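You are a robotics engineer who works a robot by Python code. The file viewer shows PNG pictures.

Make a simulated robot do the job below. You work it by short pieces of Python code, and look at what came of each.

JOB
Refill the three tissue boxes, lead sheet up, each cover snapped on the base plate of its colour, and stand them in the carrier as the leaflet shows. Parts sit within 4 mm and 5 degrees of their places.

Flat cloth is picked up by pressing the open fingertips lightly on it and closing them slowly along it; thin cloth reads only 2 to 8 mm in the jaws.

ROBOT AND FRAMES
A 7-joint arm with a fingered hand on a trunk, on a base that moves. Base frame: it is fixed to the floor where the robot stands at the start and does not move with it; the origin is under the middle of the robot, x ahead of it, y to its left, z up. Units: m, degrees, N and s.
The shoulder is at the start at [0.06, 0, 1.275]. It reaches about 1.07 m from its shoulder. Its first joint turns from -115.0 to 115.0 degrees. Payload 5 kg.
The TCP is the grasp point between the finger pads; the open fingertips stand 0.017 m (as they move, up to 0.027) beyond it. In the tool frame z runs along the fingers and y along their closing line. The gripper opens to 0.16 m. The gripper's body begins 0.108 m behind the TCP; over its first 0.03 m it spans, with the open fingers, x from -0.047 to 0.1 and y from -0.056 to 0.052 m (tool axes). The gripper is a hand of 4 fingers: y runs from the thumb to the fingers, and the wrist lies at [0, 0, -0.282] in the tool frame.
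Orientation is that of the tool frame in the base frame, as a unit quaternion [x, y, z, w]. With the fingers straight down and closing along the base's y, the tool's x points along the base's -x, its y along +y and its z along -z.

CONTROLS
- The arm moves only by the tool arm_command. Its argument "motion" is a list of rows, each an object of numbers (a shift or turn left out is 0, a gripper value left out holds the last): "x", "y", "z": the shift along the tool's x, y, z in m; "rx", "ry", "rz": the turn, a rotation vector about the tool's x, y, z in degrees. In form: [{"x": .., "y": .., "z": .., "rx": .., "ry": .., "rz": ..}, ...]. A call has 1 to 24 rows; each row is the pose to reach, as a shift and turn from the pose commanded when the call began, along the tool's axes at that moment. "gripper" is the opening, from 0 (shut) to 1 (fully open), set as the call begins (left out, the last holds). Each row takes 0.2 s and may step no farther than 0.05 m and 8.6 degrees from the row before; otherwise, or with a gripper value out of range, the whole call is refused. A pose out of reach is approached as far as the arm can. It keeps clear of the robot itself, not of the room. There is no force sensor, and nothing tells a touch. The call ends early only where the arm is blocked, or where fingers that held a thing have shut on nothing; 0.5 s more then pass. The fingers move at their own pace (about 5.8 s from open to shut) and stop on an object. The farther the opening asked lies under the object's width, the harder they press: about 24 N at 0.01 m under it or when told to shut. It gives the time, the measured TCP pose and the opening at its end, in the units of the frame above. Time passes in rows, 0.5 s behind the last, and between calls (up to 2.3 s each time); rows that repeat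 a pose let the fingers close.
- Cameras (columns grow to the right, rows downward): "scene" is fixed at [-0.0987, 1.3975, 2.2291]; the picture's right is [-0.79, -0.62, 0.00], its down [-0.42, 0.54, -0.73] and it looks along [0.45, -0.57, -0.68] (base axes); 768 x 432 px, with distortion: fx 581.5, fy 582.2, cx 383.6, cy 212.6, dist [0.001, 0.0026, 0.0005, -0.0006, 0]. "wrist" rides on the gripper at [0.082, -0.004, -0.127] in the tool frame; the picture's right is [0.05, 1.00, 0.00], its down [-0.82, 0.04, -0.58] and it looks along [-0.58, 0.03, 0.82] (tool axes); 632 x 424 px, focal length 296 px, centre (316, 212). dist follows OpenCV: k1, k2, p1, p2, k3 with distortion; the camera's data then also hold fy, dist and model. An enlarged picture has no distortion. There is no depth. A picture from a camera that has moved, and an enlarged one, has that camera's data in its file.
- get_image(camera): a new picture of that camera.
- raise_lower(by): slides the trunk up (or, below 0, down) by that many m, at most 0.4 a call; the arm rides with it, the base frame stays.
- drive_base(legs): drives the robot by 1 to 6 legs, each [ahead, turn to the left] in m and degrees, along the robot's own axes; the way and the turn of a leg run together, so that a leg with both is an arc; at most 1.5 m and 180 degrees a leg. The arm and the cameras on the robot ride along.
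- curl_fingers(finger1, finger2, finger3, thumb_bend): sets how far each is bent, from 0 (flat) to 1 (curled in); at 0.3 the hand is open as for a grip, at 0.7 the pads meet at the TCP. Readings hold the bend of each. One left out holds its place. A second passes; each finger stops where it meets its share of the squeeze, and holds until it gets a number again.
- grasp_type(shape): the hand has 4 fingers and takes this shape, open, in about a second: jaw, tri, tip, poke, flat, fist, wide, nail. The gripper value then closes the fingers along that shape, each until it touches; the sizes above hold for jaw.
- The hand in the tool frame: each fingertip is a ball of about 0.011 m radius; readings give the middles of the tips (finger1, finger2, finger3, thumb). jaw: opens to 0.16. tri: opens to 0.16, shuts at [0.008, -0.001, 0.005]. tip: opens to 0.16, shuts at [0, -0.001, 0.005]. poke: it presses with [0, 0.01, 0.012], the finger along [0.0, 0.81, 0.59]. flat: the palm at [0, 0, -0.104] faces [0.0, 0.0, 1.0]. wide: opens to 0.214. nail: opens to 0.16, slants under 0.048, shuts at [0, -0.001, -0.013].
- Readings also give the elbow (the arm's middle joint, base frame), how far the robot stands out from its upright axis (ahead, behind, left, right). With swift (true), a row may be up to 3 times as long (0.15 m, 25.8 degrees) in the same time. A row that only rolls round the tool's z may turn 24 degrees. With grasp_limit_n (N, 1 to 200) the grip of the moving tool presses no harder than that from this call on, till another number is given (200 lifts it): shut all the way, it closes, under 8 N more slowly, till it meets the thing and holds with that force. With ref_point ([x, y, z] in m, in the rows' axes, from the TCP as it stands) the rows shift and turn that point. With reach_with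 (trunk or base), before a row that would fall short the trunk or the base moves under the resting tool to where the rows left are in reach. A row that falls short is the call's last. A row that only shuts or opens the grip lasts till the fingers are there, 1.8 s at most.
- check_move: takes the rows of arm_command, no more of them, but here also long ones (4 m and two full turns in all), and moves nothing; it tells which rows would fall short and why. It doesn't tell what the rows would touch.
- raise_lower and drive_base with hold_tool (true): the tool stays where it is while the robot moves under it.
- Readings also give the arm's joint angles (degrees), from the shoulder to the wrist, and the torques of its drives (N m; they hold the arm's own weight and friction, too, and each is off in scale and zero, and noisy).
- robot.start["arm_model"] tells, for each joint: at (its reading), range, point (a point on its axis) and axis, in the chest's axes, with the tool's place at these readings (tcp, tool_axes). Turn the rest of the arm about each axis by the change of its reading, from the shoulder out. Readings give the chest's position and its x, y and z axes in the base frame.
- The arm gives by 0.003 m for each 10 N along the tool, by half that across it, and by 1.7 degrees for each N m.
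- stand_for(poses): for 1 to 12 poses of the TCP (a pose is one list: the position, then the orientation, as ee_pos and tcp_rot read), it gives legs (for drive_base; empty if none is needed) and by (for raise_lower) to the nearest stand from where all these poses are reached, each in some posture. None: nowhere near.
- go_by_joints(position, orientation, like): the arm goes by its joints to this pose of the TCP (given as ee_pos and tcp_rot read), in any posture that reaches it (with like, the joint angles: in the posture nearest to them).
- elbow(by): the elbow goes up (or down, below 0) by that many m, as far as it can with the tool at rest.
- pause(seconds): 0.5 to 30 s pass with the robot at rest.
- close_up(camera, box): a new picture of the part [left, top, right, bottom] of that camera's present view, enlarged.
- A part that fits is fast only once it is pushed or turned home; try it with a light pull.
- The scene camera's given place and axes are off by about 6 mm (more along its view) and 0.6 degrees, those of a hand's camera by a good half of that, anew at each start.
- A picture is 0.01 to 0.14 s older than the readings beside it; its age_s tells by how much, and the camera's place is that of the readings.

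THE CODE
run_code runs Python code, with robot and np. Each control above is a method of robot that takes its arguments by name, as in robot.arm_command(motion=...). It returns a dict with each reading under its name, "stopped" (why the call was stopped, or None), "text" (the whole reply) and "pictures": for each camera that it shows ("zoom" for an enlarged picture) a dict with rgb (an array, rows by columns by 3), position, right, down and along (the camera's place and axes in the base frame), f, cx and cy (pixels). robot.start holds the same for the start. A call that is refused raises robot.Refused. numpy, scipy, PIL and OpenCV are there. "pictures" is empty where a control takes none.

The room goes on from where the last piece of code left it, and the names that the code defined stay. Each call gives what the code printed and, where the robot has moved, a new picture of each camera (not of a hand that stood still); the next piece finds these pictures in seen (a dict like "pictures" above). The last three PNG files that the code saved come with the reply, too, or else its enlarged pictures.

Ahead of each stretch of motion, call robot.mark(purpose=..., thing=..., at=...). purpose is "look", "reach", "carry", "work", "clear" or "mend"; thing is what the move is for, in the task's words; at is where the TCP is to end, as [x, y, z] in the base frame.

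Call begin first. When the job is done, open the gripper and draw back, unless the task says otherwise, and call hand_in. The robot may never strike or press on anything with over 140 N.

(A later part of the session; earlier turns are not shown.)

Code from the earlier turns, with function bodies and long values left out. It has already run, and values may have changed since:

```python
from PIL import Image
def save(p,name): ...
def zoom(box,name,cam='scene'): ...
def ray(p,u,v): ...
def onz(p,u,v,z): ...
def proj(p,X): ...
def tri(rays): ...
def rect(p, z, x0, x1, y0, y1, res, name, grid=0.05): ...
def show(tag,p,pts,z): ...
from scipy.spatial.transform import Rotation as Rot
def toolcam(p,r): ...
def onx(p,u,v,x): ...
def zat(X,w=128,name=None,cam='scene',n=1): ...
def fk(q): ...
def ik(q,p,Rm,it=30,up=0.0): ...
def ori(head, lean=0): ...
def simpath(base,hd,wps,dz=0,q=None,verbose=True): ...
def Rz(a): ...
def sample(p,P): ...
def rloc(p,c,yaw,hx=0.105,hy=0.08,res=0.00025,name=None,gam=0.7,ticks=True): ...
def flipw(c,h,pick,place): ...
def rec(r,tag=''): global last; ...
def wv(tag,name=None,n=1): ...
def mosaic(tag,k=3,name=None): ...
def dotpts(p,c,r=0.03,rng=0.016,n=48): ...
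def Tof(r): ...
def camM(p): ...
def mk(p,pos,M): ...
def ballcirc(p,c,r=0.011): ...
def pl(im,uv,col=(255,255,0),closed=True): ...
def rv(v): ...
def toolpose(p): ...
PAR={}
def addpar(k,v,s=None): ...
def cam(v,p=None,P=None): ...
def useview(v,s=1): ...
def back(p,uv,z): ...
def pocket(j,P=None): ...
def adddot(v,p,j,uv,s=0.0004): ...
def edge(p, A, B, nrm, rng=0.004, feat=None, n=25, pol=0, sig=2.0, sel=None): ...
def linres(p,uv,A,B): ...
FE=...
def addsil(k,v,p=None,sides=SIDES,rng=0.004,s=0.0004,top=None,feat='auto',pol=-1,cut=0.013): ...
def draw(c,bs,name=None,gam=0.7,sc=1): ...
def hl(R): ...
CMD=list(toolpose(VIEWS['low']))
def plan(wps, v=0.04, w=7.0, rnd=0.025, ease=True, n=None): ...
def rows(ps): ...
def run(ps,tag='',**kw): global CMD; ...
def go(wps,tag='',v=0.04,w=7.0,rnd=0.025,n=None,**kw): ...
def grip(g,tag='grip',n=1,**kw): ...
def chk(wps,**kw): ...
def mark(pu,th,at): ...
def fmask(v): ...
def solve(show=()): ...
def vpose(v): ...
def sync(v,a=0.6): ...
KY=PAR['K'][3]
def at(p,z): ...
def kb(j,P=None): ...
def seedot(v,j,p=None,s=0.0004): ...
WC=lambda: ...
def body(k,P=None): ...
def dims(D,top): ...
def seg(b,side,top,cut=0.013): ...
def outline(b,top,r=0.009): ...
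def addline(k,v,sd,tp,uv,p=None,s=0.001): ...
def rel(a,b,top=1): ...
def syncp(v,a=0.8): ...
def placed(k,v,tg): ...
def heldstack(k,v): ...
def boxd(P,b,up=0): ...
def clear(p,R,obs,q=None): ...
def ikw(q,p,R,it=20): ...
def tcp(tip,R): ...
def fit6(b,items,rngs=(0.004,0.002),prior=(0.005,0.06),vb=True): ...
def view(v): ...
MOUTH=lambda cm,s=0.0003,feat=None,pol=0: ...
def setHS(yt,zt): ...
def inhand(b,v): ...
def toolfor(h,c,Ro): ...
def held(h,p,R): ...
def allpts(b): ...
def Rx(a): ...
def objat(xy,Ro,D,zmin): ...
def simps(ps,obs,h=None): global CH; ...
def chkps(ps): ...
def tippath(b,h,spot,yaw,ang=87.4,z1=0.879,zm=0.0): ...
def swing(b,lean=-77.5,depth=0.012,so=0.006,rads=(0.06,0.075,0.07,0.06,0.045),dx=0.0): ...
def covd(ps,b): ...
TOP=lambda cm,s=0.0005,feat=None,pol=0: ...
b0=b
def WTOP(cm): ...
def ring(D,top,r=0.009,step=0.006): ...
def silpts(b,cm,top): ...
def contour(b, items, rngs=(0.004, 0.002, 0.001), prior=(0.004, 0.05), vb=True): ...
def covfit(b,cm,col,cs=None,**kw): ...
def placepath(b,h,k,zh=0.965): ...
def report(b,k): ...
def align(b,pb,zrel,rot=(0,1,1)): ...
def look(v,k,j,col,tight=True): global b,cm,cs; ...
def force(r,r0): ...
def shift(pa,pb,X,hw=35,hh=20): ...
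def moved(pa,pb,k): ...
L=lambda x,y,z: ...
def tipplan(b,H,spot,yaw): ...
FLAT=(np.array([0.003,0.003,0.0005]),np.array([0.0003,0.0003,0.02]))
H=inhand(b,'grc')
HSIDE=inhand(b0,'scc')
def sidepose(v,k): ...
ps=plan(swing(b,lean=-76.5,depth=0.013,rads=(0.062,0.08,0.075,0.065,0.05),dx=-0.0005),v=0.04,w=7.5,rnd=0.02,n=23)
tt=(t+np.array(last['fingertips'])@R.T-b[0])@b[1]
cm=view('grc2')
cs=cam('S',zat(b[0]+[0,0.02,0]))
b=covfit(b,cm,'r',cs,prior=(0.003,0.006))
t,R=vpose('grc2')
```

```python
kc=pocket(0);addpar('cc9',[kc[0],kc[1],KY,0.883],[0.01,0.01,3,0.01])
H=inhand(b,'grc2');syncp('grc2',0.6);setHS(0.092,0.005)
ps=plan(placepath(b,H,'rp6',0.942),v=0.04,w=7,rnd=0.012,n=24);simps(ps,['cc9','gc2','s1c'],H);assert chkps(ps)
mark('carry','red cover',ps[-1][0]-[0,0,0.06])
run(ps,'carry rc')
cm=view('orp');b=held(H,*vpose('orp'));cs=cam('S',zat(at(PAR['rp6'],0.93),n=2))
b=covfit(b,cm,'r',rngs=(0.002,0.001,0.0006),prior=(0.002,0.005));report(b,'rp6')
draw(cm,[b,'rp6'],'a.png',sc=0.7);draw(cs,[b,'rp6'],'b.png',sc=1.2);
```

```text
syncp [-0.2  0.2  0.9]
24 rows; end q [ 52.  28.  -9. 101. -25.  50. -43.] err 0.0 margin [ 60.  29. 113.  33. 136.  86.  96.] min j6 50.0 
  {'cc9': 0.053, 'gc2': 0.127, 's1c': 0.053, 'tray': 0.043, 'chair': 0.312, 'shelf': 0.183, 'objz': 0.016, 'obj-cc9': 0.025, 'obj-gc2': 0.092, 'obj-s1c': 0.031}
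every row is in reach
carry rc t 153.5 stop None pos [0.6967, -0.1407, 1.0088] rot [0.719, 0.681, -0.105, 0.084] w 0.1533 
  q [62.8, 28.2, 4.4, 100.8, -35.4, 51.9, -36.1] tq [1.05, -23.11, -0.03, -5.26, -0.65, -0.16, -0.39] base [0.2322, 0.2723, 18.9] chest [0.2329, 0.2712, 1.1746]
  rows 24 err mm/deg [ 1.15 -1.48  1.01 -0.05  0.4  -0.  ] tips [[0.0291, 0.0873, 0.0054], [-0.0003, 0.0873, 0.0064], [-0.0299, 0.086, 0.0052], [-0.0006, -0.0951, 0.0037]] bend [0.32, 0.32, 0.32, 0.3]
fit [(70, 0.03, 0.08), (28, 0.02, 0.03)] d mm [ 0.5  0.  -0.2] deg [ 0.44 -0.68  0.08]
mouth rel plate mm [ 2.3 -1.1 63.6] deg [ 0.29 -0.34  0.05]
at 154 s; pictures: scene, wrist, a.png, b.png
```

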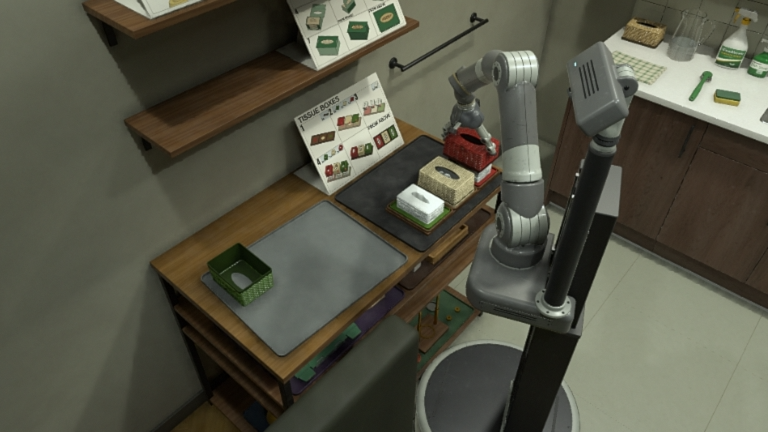

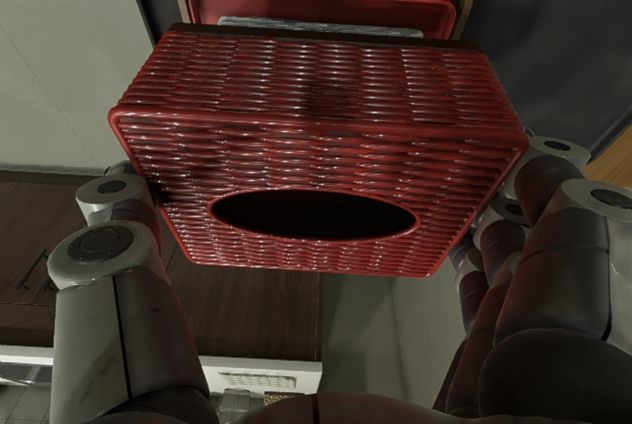

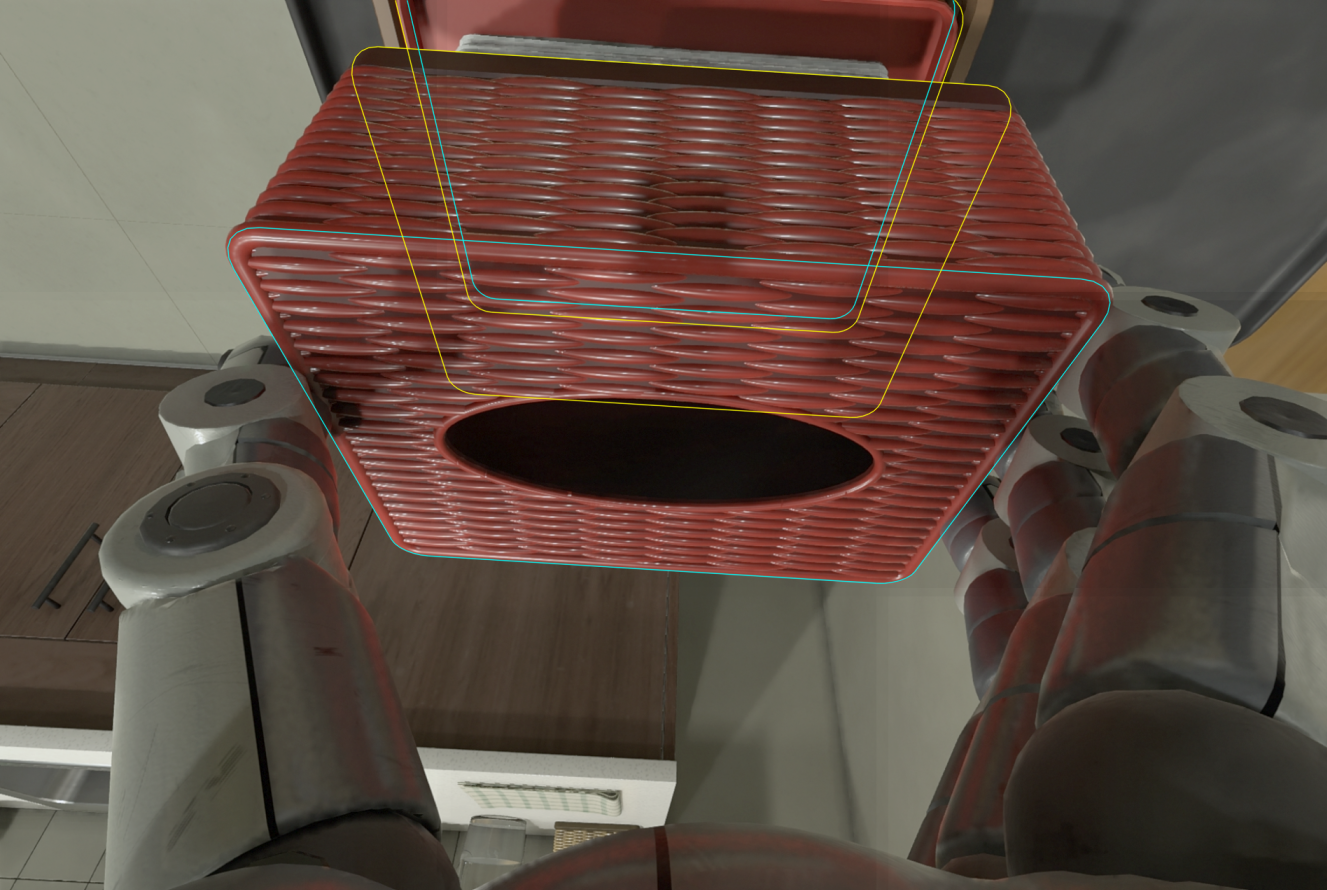

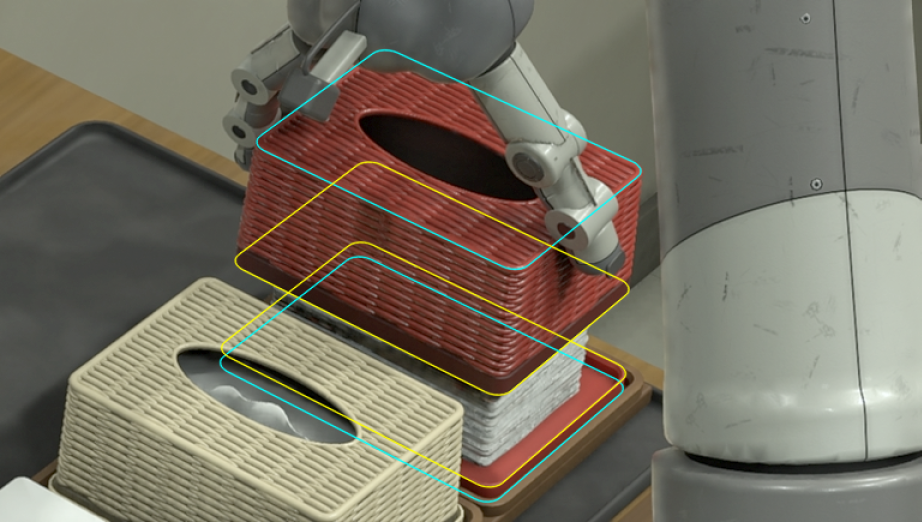

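```python
syncp('orp',1.0);H=inhand(b,'orp')
p1,R1=align(b,body('rp6'),0.0145,rot=(0.5,1,1));p1=p1+[0,-0.001,0]
go([(p1+[0,0,0.035],R1),(p1,R1)],'lower rc',v=0.016,rnd=0.005)
def platefit(k,cm):
    pb=body(k);P,N=ring(pb[2],1,r=0.012);m=N[:,1]>0.1;P0,N0=ring(pb[2],0,r=0.012);m0=N0[:,1]>0.8
    return contour(pb,[(cm,P[m],N[m],FE['l'],-1,0.0002),(cm,P0[m0],N0[m0],FE[k[0]],-1,0.0004)],rngs=(0.002,0.001,0.0006),prior=(np.array([0.002,0.002,0.0004]),np.array([0.002,0.002,0.01])))
def fine(v,k,j,col):
    global b,cm,cs,pb
    cm=view(v);b=held(H,*vpose(v));cs=cam('S',zat(at(PAR[k],0.91),n=2))
    b=covfit(b,cm,col,rngs=(0.0008,0.0005),prior=(0.001,0.003));pb=platefit(k,cm)
    m=b[0]+b[1]@[0,0,b[2][2]];print('mouth rel seen plate',((m-pb[0])@pb[1]*1000).round(1),Rot.from_matrix(pb[1].T@b[1]@Rx(180)).as_rotvec(degrees=True).round(2))
    Image.fromarray(np.vstack([draw(cm,[b,pb],gam=0.5)[:240,330:1600],draw(cm,[],gam=0.5)[:240,330:1600]])).save('a.png');draw(cs,[],'b.png',sc=1.4)
fine('arp','rp6',-1,'r')
```

```text
syncp [ 1.2 -1.6  1.1]
lower rc t 155.0 stop None pos [0.6946, -0.14, 0.959] rot [0.72, 0.681, -0.104, 0.084] w 0.1533 
  q [63.1, 32.4, 4.7, 102.7, -36.8, 45.4, -30.5] tq [1.49, -24.65, 0.35, -5.2, -0.54, -0.15, -0.36] base [0.2322, 0.2723, 18.9] chest [0.2329, 0.2713, 1.1745]
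  rows 5 err mm/deg [-0.34  0.46 -0.77  0.16 -0.04 -0.02] tips [[0.0291, 0.0873, 0.0054], [-0.0003, 0.0873, 0.0064], [-0.0299, 0.086, 0.0052], [-0.0006, -0.0951, 0.0037]] bend [0.32, 0.32, 0.32, 0.3]
fit [(68, 0.02, 0.06), (29, 0.0, 0.05)] d mm [0.  0.1 0. ] deg [ 0.01 -0.01  0.02]
fit [(35, -0.02, 0.02), (29, 0.1, 0.1)] d mm [-0.3 -0.4  0.1] deg [-0.   -0.   -0.27]
mouth rel seen plate [ 0.4  0.4 13.7] [ 0.37 -0.4   0.28]
at 155 s; pictures: scene, wrist, a.png, b.png
```

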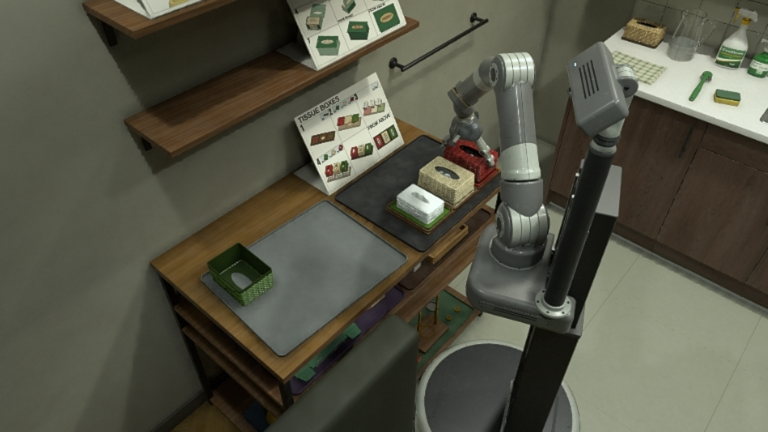

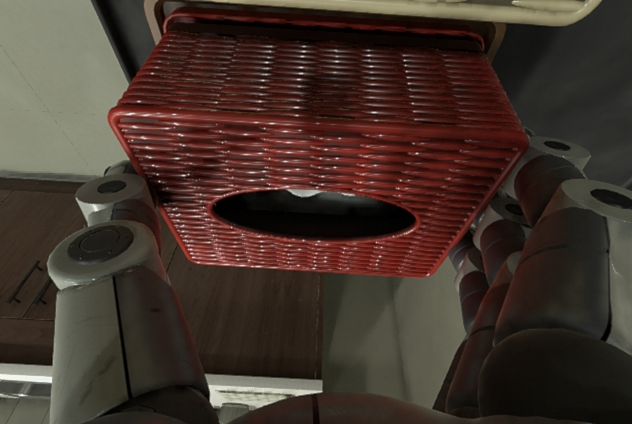

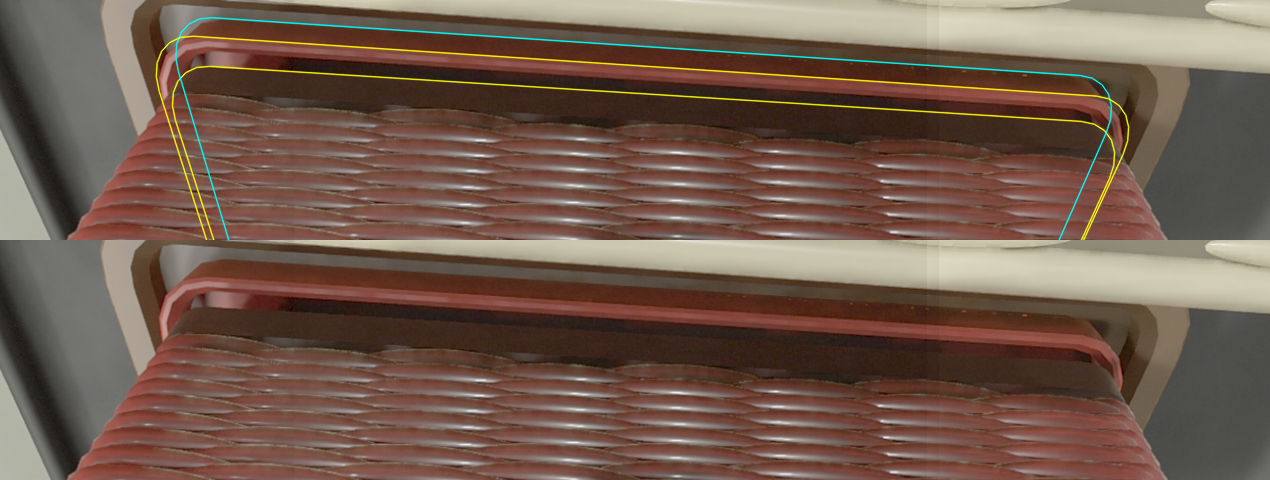

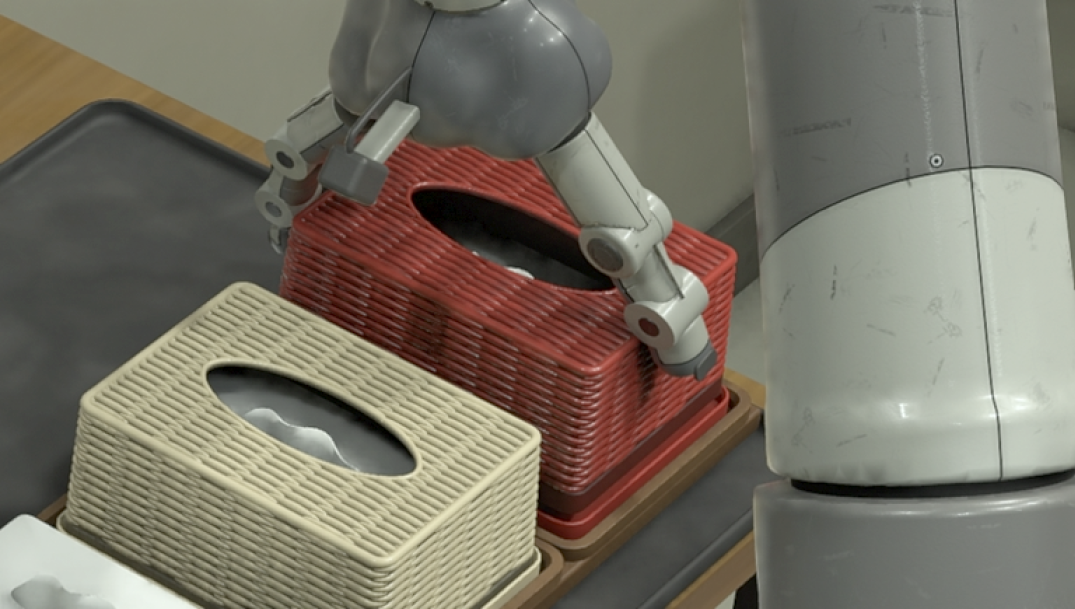

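```python
r0=last;p1,R1=align(b,pb,0.0035,rot=(0,0.5,0.7));z0=p1.copy()
mark('work','red cover',p1)
go([(p1+[0,0,0.007],R1),(p1,R1),(p1+[0,-0.0008,-0.0135],R1)],'press rc',v=0.0035,rnd=0.001)
print('force',force(last,r0))
def peek(v,k):
    global cm,cs
    cm=view(v);cs=cam('S',zat(at(PAR[k],0.91),n=2))
    Image.fromarray(np.vstack([draw(cm,[],gam=0.5)[:240,330:1600],draw(cam('pcc2'),[],gam=0.6)[:240,330:1600]])).save('a.png');draw(cs,[],'b.png',sc=1.5)
peek('prc','rp6')
```

```text
press rc t 156.9 stop None pos [0.6957, -0.1407, 0.946] rot [0.719, 0.681, -0.109, 0.088] w 0.1529 
  q [62.0, 33.9, 3.7, 102.8, -37.5, 43.5, -28.4] tq [2.03, -11.52, -0.07, 0.53, 0.19, 0.07, -0.48] base [0.2322, 0.2723, 18.9] chest [0.2308, 0.2735, 1.174]
  rows 9 err mm/deg [ 0.88  0.97  9.97 -0.58 -0.13  0.26] tips [[0.03, 0.0872, 0.0046], [-0.0003, 0.0873, 0.0064], [-0.0299, 0.086, 0.0052], [-0.0002, -0.0964, 0.0019]] bend [0.32, 0.32, 0.32, 0.31]
force [-0.6  2.2 21.8]
at 157 s; pictures: scene, wrist, a.png, b.png
```

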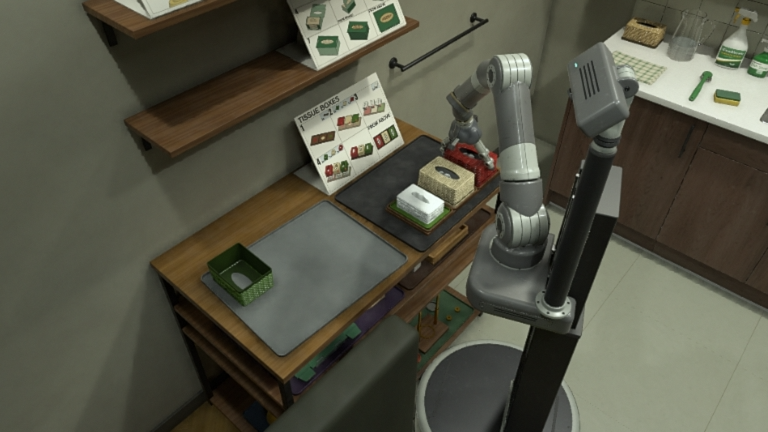

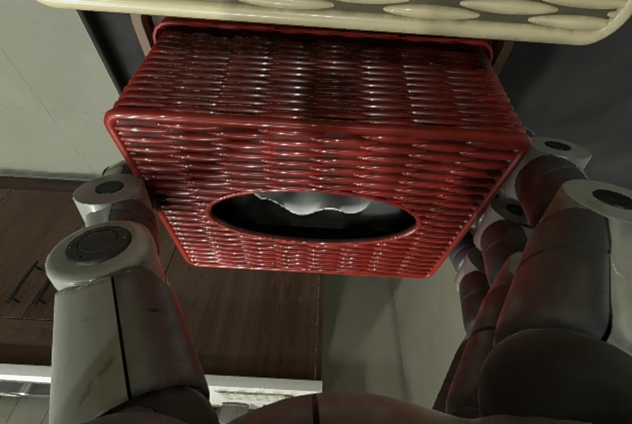

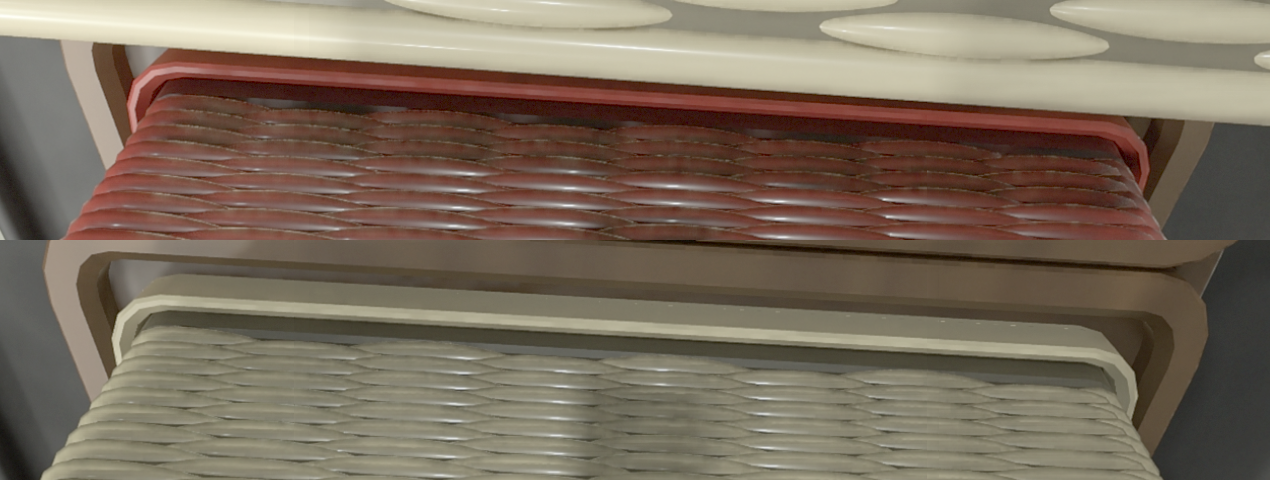

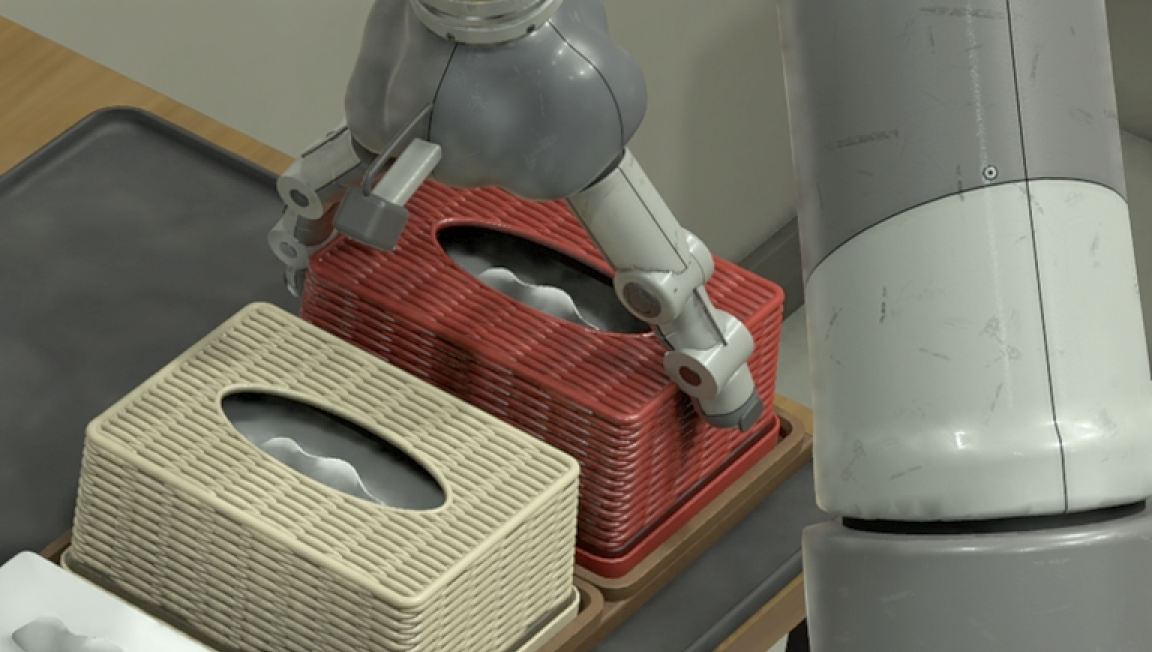

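```python
csA=cs
mark('work','red cover',z0+[0,0,0.003])
go([(z0+[0.0005,0.0005,0.0038],R1)],'pull rc',v=0.006)
print('force',force(last,r0))
peek('urc','rp6');moved(csA,cs,'rp6');c,R,D=body('rp6');print(shift(csA,cs,c+R@[-0.086,0.0,0.011],14,5))
```

```text
pull rc t 158.2 stop None pos [0.6956, -0.1386, 0.9525] rot [0.719, 0.681, -0.107, 0.084] w 0.1529 
  q [62.2, 33.1, 3.9, 102.7, -37.1, 44.9, -29.6] tq [1.05, -25.74, 0.19, -4.64, -0.71, -0.03, -0.45] base [0.2322, 0.2724, 18.9] chest [0.2338, 0.2707, 1.1747]
  rows 5 err mm/deg [ 0.28  1.77 -0.83 -0.09  0.01  0.23] tips [[0.0306, 0.087, 0.005], [0.0002, 0.0857, 0.0066], [-0.0299, 0.086, 0.0052], [-0.0002, -0.0964, 0.0019]] bend [0.32, 0.32, 0.33, 0.3]
force [ 0.7 -0.3 -1.3]
cover (array([ 1.75, -6.5 ]), 'dz mm', 4.99, 0.97) plate (array([0., 0.]), 'dz mm', 0.0, 0.92)
(array([ 2. , -6.5]), 'dz mm', 5.24, 0.89)
at 158 s; pictures: scene, wrist, a.png, b.png
```

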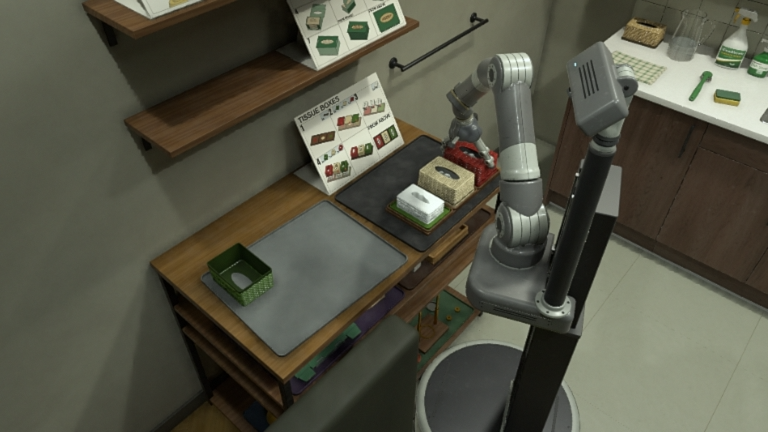

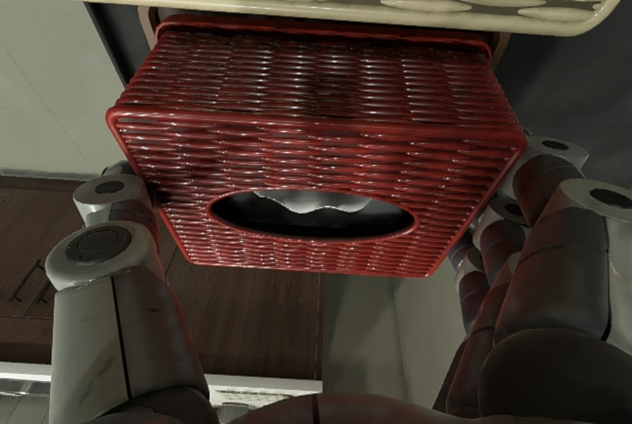

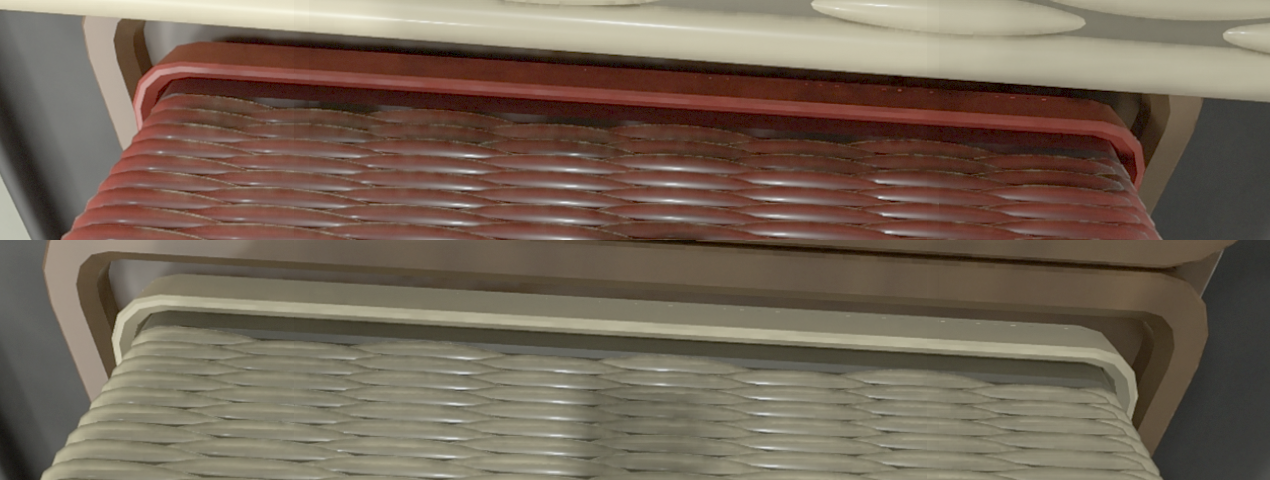

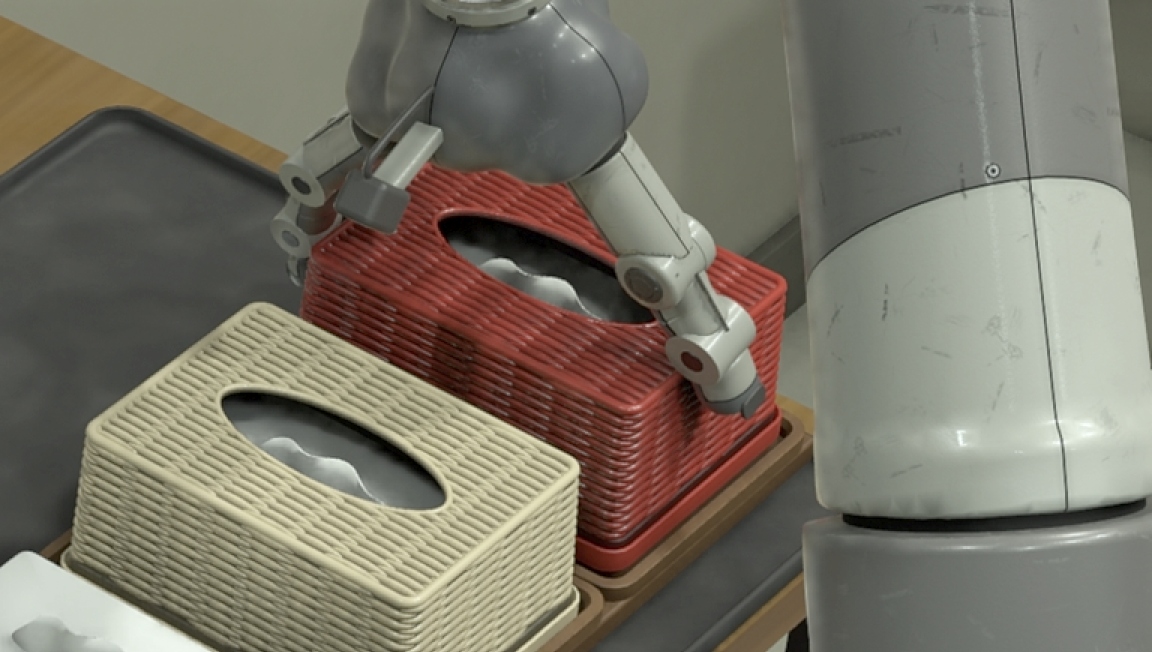

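```python
mark('carry','red tissue box',np.array(last['ee_pos'])+[0,0.0008,-0.005])
go([(CMD[0]+[0,0.0008,-0.0057],CMD[1])],'set box',n=3)
mark('clear','red cover',at(CMD[0],1.0))
grip(0.181/0.214,'open')
kr=pocket(-1);addpar('rc9',[kr[0],kr[1],KY,0.883],[0.01,0.01,3,0.01])
CMD[0]=CMD[0]+[0,0.001,-0.0008]
c,Rb,_=body('gc2');L=lambda x,y,z:at(c+Rb@[x,y,0],z);RC=ori(90+PAR['gc2'][2]+1.0,-15);setHS(0.101,0.0)
ps=plan([(at(CMD[0],1.02),CMD[1]),(tcp(L(-0.02,-0.04,0.995),RC),RC),(tcp(L(0,-0.019,0.97),RC),RC)],v=0.046,rnd=0.016);simps(ps,['gc2','cc9','s1c']);assert chkps(ps)
mark('reach','green cover',L(0,-0.019,0.93))
run(ps,'near gc')
cm=view('ngc');b=body('gc2');b=contour(b,[(cm,*silpts(b,cm,1),None,0,0.0002)],rngs=(0.002,0.001,0.0006),prior=(0.002,0.003))
t,R=vpose('ngc');print((t+np.array(last['fingertips'])@R.T-b[0])@b[1])
draw(cm,[b],'a.png',sc=0.6);cs=cam('S',zat(at(PAR['rp6'],0.91),n=2));draw(cs,[(pocket(-1),Rz(PAR['K'][3]),body('rp6')[2])],'b.png',sc=1.5);
```

```text
set box t 159.0 stop None pos [0.6959, -0.1383, 0.9472] rot [0.719, 0.682, -0.108, 0.084] w 0.1529 
  q [61.9, 33.5, 3.7, 102.8, -37.2, 44.3, -28.9] tq [1.08, -23.42, -0.06, -4.78, -0.71, -0.05, -0.33] base [0.2322, 0.2723, 18.9] chest [0.2335, 0.2709, 1.1748]
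  rows 3 err mm/deg [ 0.58  1.27 -0.43 -0.16  0.11  0.3 ] tips [[0.0306, 0.087, 0.005], [0.0002, 0.0857, 0.0066], [-0.0299, 0.086, 0.0052], [-0.0002, -0.0964, 0.0019]] bend [0.32, 0.32, 0.33, 0.3]
open t 160.4 stop None pos [0.6961, -0.1382, 0.9472] rot [0.719, 0.682, -0.108, 0.084] w 0.1774 
  q [61.9, 33.5, 3.7, 102.9, -37.2, 44.2, -28.9] tq [1.85, -23.85, -0.36, -4.3, -0.48, 0.16, -0.5] base [0.2322, 0.2724, 18.9] chest [0.2336, 0.2709, 1.1747]
  rows 1 err mm/deg [ 0.78  1.37 -0.43 -0.16  0.11  0.3 ] tips [[0.03, 0.1017, 0.0001], [0.0002, 0.1012, 0.0007], [-0.0301, 0.1008, 0.0003], [0.0003, -0.105, -0.0028]] bend [0.22, 0.22, 0.22, 0.17]
23 rows; end q [ -6.  62.  10.  46. -17.  76.  10.] err 0.0 margin [ 49.  40. 131.  38. 128.  88. 137.] min j6 47.0 
  {'gc2': 0.02, 'cc9': 0.04, 's1c': 0.046, 'tray': 0.082, 'chair': 0.311, 'shelf': 0.065}
every row is in reach
near gc t 165.4 stop None pos [0.9507, 0.7202, 0.9701] rot [0.723, 0.679, 0.091, -0.09] w 0.1774 
  q [-1.4, 64.0, 22.3, 44.2, -30.2, 77.9, 13.5] tq [2.27, -35.02, 3.31, -6.82, 0.25, 0.04, -0.52] base [0.2322, 0.2723, 18.9] chest [0.2329, 0.2704, 1.1732]
  rows 23 err mm/deg [-0.21  1.13 -1.83 -0.27  0.39  0.36] tips [[0.03, 0.1017, 0.0001], [0.0002, 0.1012, 0.0007], [-0.0301, 0.1008, 0.0003], [0.0003, -0.105, -0.0028]] bend [0.22, 0.22, 0.22, 0.17]
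fit [(106, 0.02, 0.03)] d mm [0.1 0.  0.6] deg [0.06 0.01 0.12]
[[ 0.1012  0.0122  0.1113]
 [ 0.1013 -0.0164  0.1033]
 [ 0.1014 -0.0459  0.096 ]
 [-0.1049 -0.0216  0.1079]]
at 165 s; pictures: scene, wrist, a.png, b.png
```

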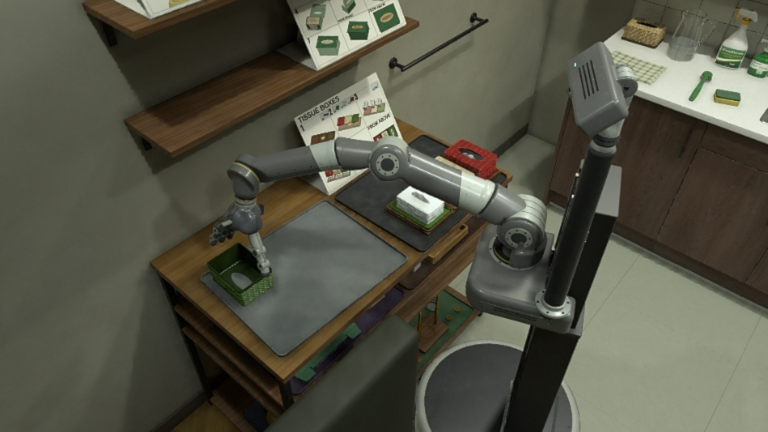

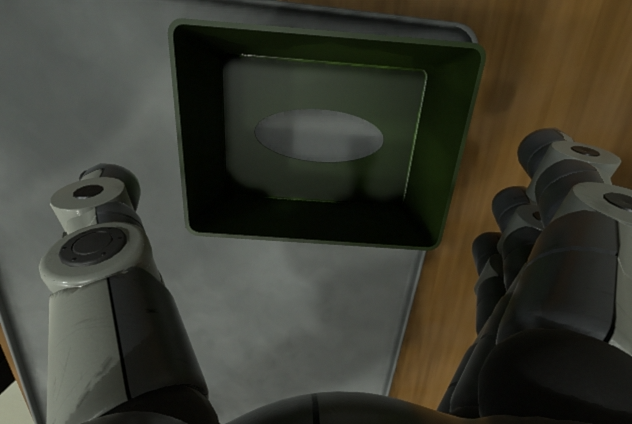

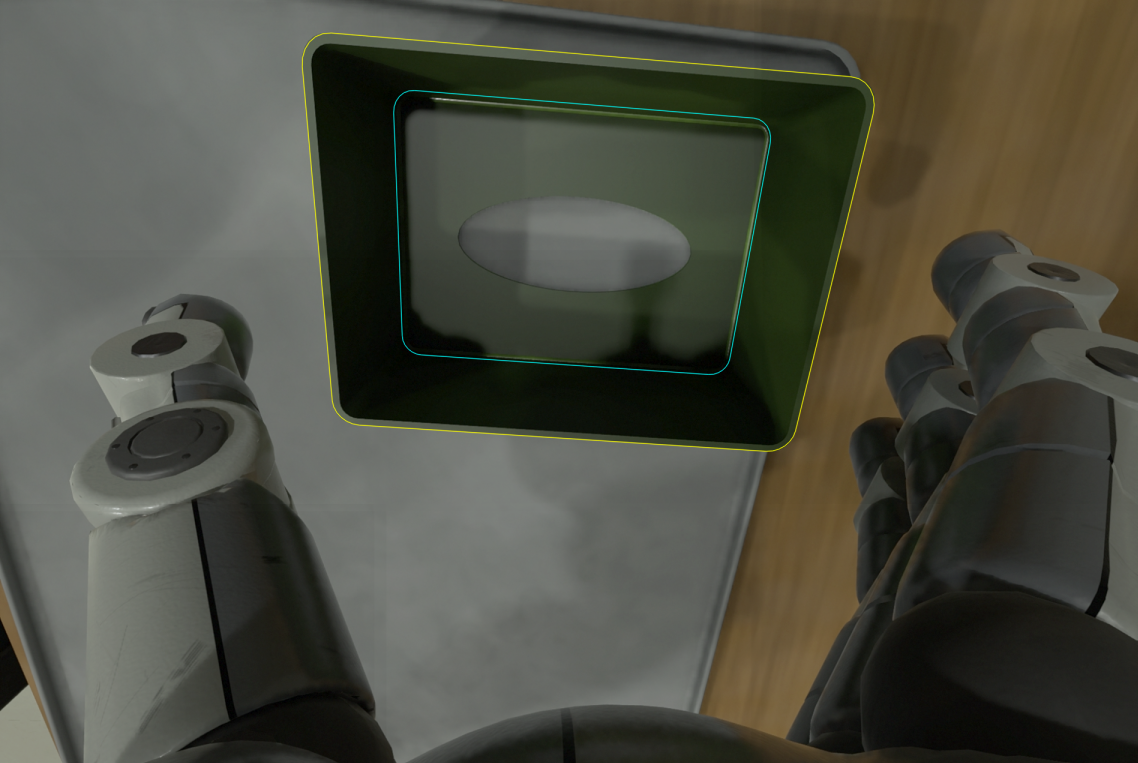

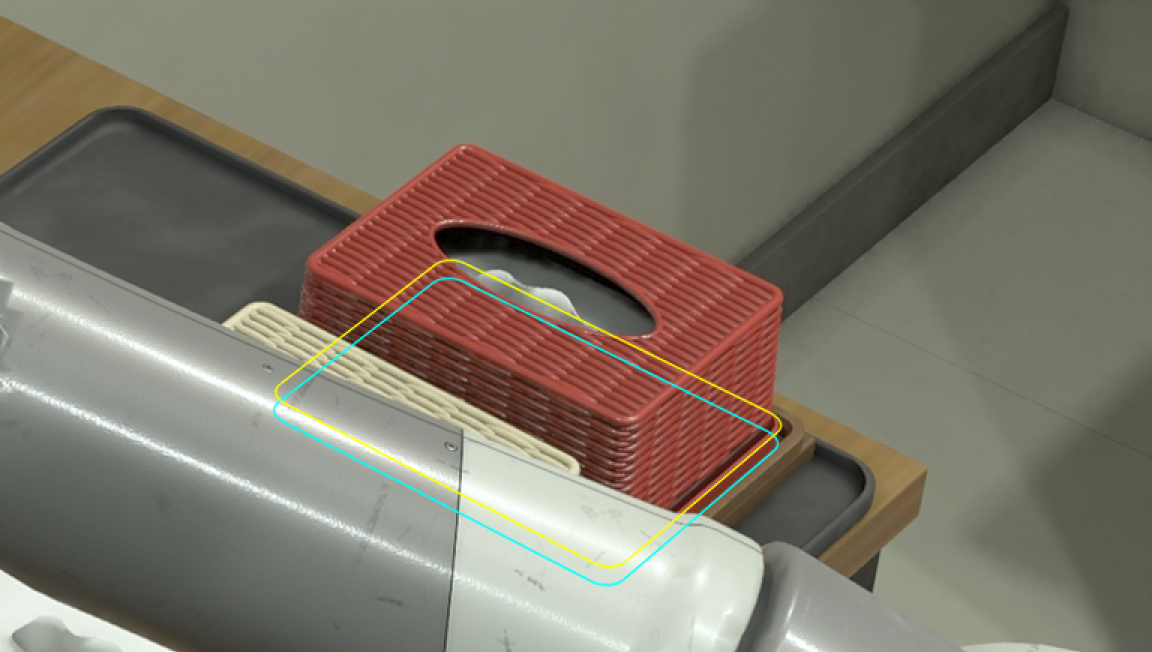

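```python
syncp('ngc',0.8);c,Rb,_=b;bg=b
go([(tcp(L(0.0,-0.019,0.928),RC),RC)],'down gc',v=0.014)
r=grip(0.14/0.214,grasp_limit_n=24)
cm=view('ggc');b=contour(bg,[(cm,*silpts(b,cm,1),None,0,0.0003)],rngs=(0.0012,0.0008),prior=FLAT)
t,R=vpose('ggc');print((t+np.array(last['fingertips'])@R.T-b[0])@b[1]);draw(cm,[b],'a.png',sc=0.5)
H=inhand(b,'ggc');setHS(0.095,0.003)
def tipplan2(b,H,spot,yaw):
    D=b[2];m0=(b[0]+b[1]@[0,0,D[2]/2])[:2];d=Rot.from_matrix(Rz(yaw)@Rx(-87.4)@b[1].T).as_rotvec();w=[]
    for s,a,z in[(0,0,0.897),(0.3,0.1,0.898),(0.55,0.3,0.896),(0.78,0.55,0.892),(0.93,0.8,0.885),(1,1,0.874)]:
        Ro=rv(d*a)@b[1];w.append(toolfor(H,objat(m0+(np.array(spot)-m0)*s,Ro,D,z),Ro))
    return plan(w,v=0.037,w=6.5,rnd=0.008)
ps=tipplan2(b,H,(0.755,0.545),14);simps(ps,['s1c'],H);print(ps[-1][0],hl(ps[-1][1]));chkps(ps)
```

```text
syncp [ 0.3  0.5 -1.6]
down gc t 166.7 stop None pos [0.9495, 0.7189, 0.9294] rot [0.724, 0.678, 0.091, -0.09] w 0.1774 
  q [-1.0, 66.0, 22.3, 46.5, -28.9, 72.6, 15.1] tq [2.16, -34.43, 3.34, -5.41, 0.17, -0.1, -0.42] base [0.2322, 0.2724, 18.9] chest [0.2328, 0.2703, 1.1732]
  rows 5 err mm/deg [-1.54 -0.22 -0.53 -0.27  0.42  0.2 ] tips [[0.03, 0.1017, 0.0001], [0.0002, 0.1012, 0.0007], [-0.0301, 0.1008, 0.0003], [0.0003, -0.105, -0.0028]] bend [0.22, 0.22, 0.22, 0.17]
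grip t 168.0 stop None pos [0.9491, 0.7186, 0.9312] rot [0.723, 0.678, 0.094, -0.089] w 0.1682 
  q [-1.0, 65.8, 22.4, 46.7, -28.8, 72.3, 15.2] tq [1.6, -32.38, 3.58, -5.12, 0.04, 0.04, -0.44] base [0.2322, 0.2723, 18.9] chest [0.2325, 0.2701, 1.1732]
  rows 1 err mm/deg [-1.94 -0.52  1.27 -0.11  0.08  0.24] tips [[0.0302, 0.093, 0.0048], [0.0005, 0.0941, 0.0036], [-0.0301, 0.0954, 0.0042], [-0.0011, -0.0947, 0.002]] bend [0.28, 0.28, 0.27, 0.29]
fit [(89, 0.02, 0.04)] d mm [-1.3 -0.4 -0.1] deg [ 0.    0.   -0.08]
[[ 0.0922  0.0128  0.0686]
 [ 0.0939 -0.0162  0.0622]
 [ 0.0957 -0.0456  0.0539]
 [-0.0949 -0.0219  0.0636]]
17 rows; end q [-41.  67. -10.  69. -83. 122.  10.] err 0.0 margin [ 71.  63. 126.  44.  81.  42. 152.] min j6 71.0 
  {'s1c': 0.341, 'tray': 0.026, 'chair': 0.085, 'shelf': 0.08, 'objz': 0.007, 'obj-s1c': 0.298}
[0.7481 0.5719 0.954 ] (np.float64(103.96627392504793), np.float64(72.68094333115536))
every row is in reach
at 168 s; pictures: scene, wrist, a.png
```

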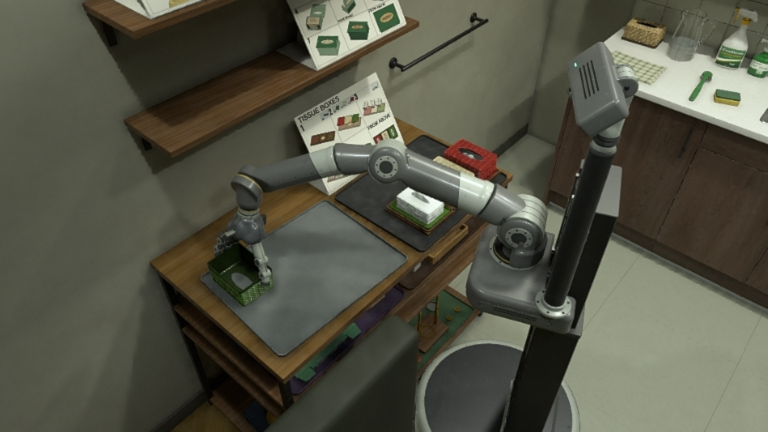

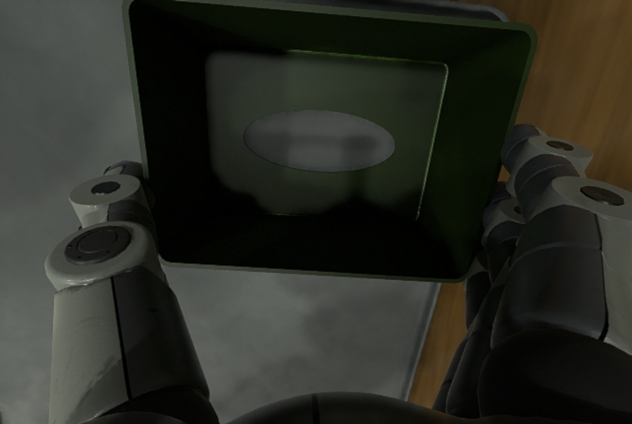

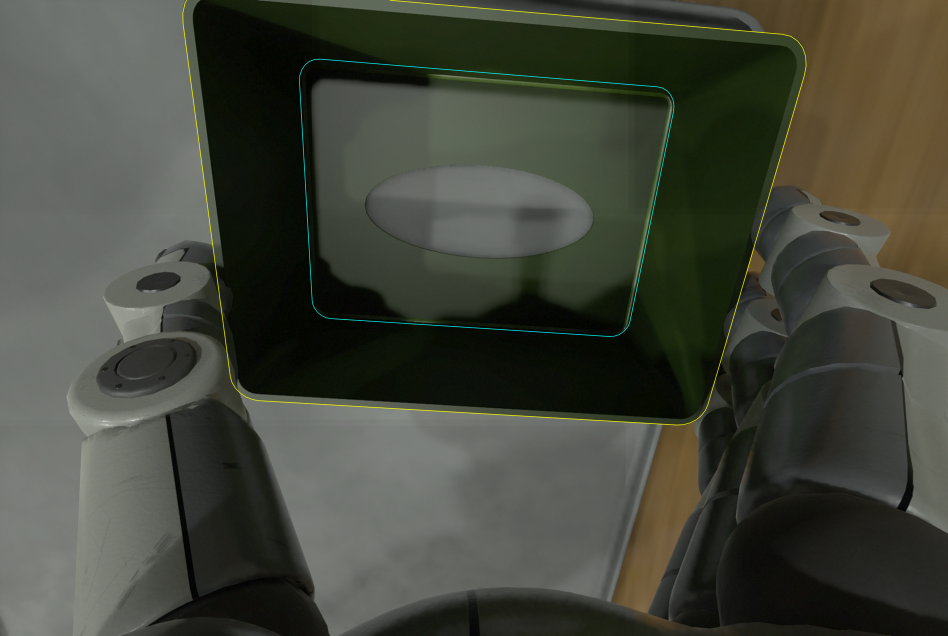

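```python
mark('carry','green cover',at(ps[-1][0],0.946))
run(ps,'tip gc');print(last['elbow'])
cm=view('tgc');b=held(H,*vpose('tgc'))
b1=contour(b,[(cm,*silpts(b,cm,1),None,0,0.0003)],rngs=(0.0012,0.0007),prior=(0.001,0.005));print('low',[outline(b1,t)[[6,7],2] for t in(0,1)]);draw(cm,[b1],'a.png',sc=0.5,gam=0.5)
assert 0.16<last['gripper_width']<0.175
syncp('tgc',1.0)
go([(at(CMD[0],0.9458),CMD[1])],'side gc',n=2)
mark('clear','green cover',CMD[0]+[0,0.03,0.02])
grip(0.184/0.214,'open')
b=sidepose('sgc','gc2')
syncp('sgc',0.6);setHS(0.102,0.0)
ps=plan(swing(b,lean=-76.5,depth=0.0135,rads=(0.062,0.08,0.075,0.065,0.05),dx=-0.001),v=0.04,w=7.5,rnd=0.02,n=23);simps(ps,['cc9','s1c']);print(covd(ps,b));chkps(ps)
```

```text
tip gc t 171.7 stop None pos [0.7469, 0.5714, 0.9543] rot [0.49, 0.64, -0.373, 0.46] w 0.1689 
  q [-41.2, 66.8, -10.4, 69.9, -82.8, 122.0, 9.7] tq [1.22, -31.18, -3.91, -2.92, -1.68, 0.46, -0.37] base [0.2322, 0.2723, 18.9] chest [0.2324, 0.271, 1.175]
  rows 17 err mm/deg [-1.2  -0.53  0.33 -0.02  0.38  0.03] tips [[0.0294, 0.0933, 0.0034], [0.0005, 0.0941, 0.0036], [-0.0301, 0.0954, 0.0042], [-0.0011, -0.0947, 0.002]] bend [0.28, 0.28, 0.27, 0.29]
[0.4809, 0.6095, 1.2951]
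fit [(90, 0.03, 0.05)] d mm [ 0.4  0.4 -0.9] deg [0.59 0.05 0.11]
low [array([0.8734, 0.8741]), array([0.8741, 0.8748])]
syncp [-1.3 -0.6  0.6]
side gc t 172.6 stop None pos [0.7454, 0.5727, 0.9465] rot [0.49, 0.639, -0.374, 0.461] w 0.1689 
  q [-41.2, 67.8, -10.2, 69.3, -82.5, 121.7, 10.3] tq [1.13, -31.9, -3.35, -3.07, -1.66, 0.46, -0.26] base [0.2322, 0.2724, 18.9] chest [0.2323, 0.2712, 1.175]
  rows 2 err mm/deg [-1.36  1.41  0.7  -0.19  0.31 -0.03] tips [[0.0306, 0.0933, 0.0041], [0.0005, 0.0941, 0.0036], [-0.0301, 0.0954, 0.0042], [-0.0011, -0.0947, 0.002]] bend [0.28, 0.28, 0.27, 0.29]
open t 173.9 stop None pos [0.7469, 0.5729, 0.9451] rot [0.49, 0.639, -0.373, 0.46] w 0.1846 
  q [-41.1, 67.8, -10.2, 69.3, -82.6, 121.7, 10.3] tq [1.55, -30.6, -3.93, -2.2, -1.52, 0.39, -0.4] base [0.2322, 0.2724, 18.9] chest [0.2322, 0.2711, 1.175]
  rows 1 err mm/deg [ 0.14  1.61 -0.7  -0.06  0.33 -0.02] tips [[0.0297, 0.1019, -0.0003], [-0.0003, 0.103, -0.0006], [-0.0303, 0.1031, -0.0013], [-0.0007, -0.1057, -0.0043]] bend [0.21, 0.21, 0.21, 0.11]
syncp [ 0.1  1.1 -0.2]
23 rows; end q [ 39.  61.  20.  99.  30.  85. -86.] err 0.0 margin [ 70.  45. 118.  38.  82.  44.  86.] min j6 52.0 
  {'cc9': 0.158, 's1c': 0.045, 'tray': 0.024, 'chair': 0.094, 'shelf': 0.192}
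[ 4.  7.  9. 11. 10.  8.  8. 10. 10.  9. 11. 12. 11. 11. 10. 10.  9.  9. 10.  8.  6.  4.  4.]
every row is in reach
at 174 s; pictures: scene, wrist, a.png, c.png
```

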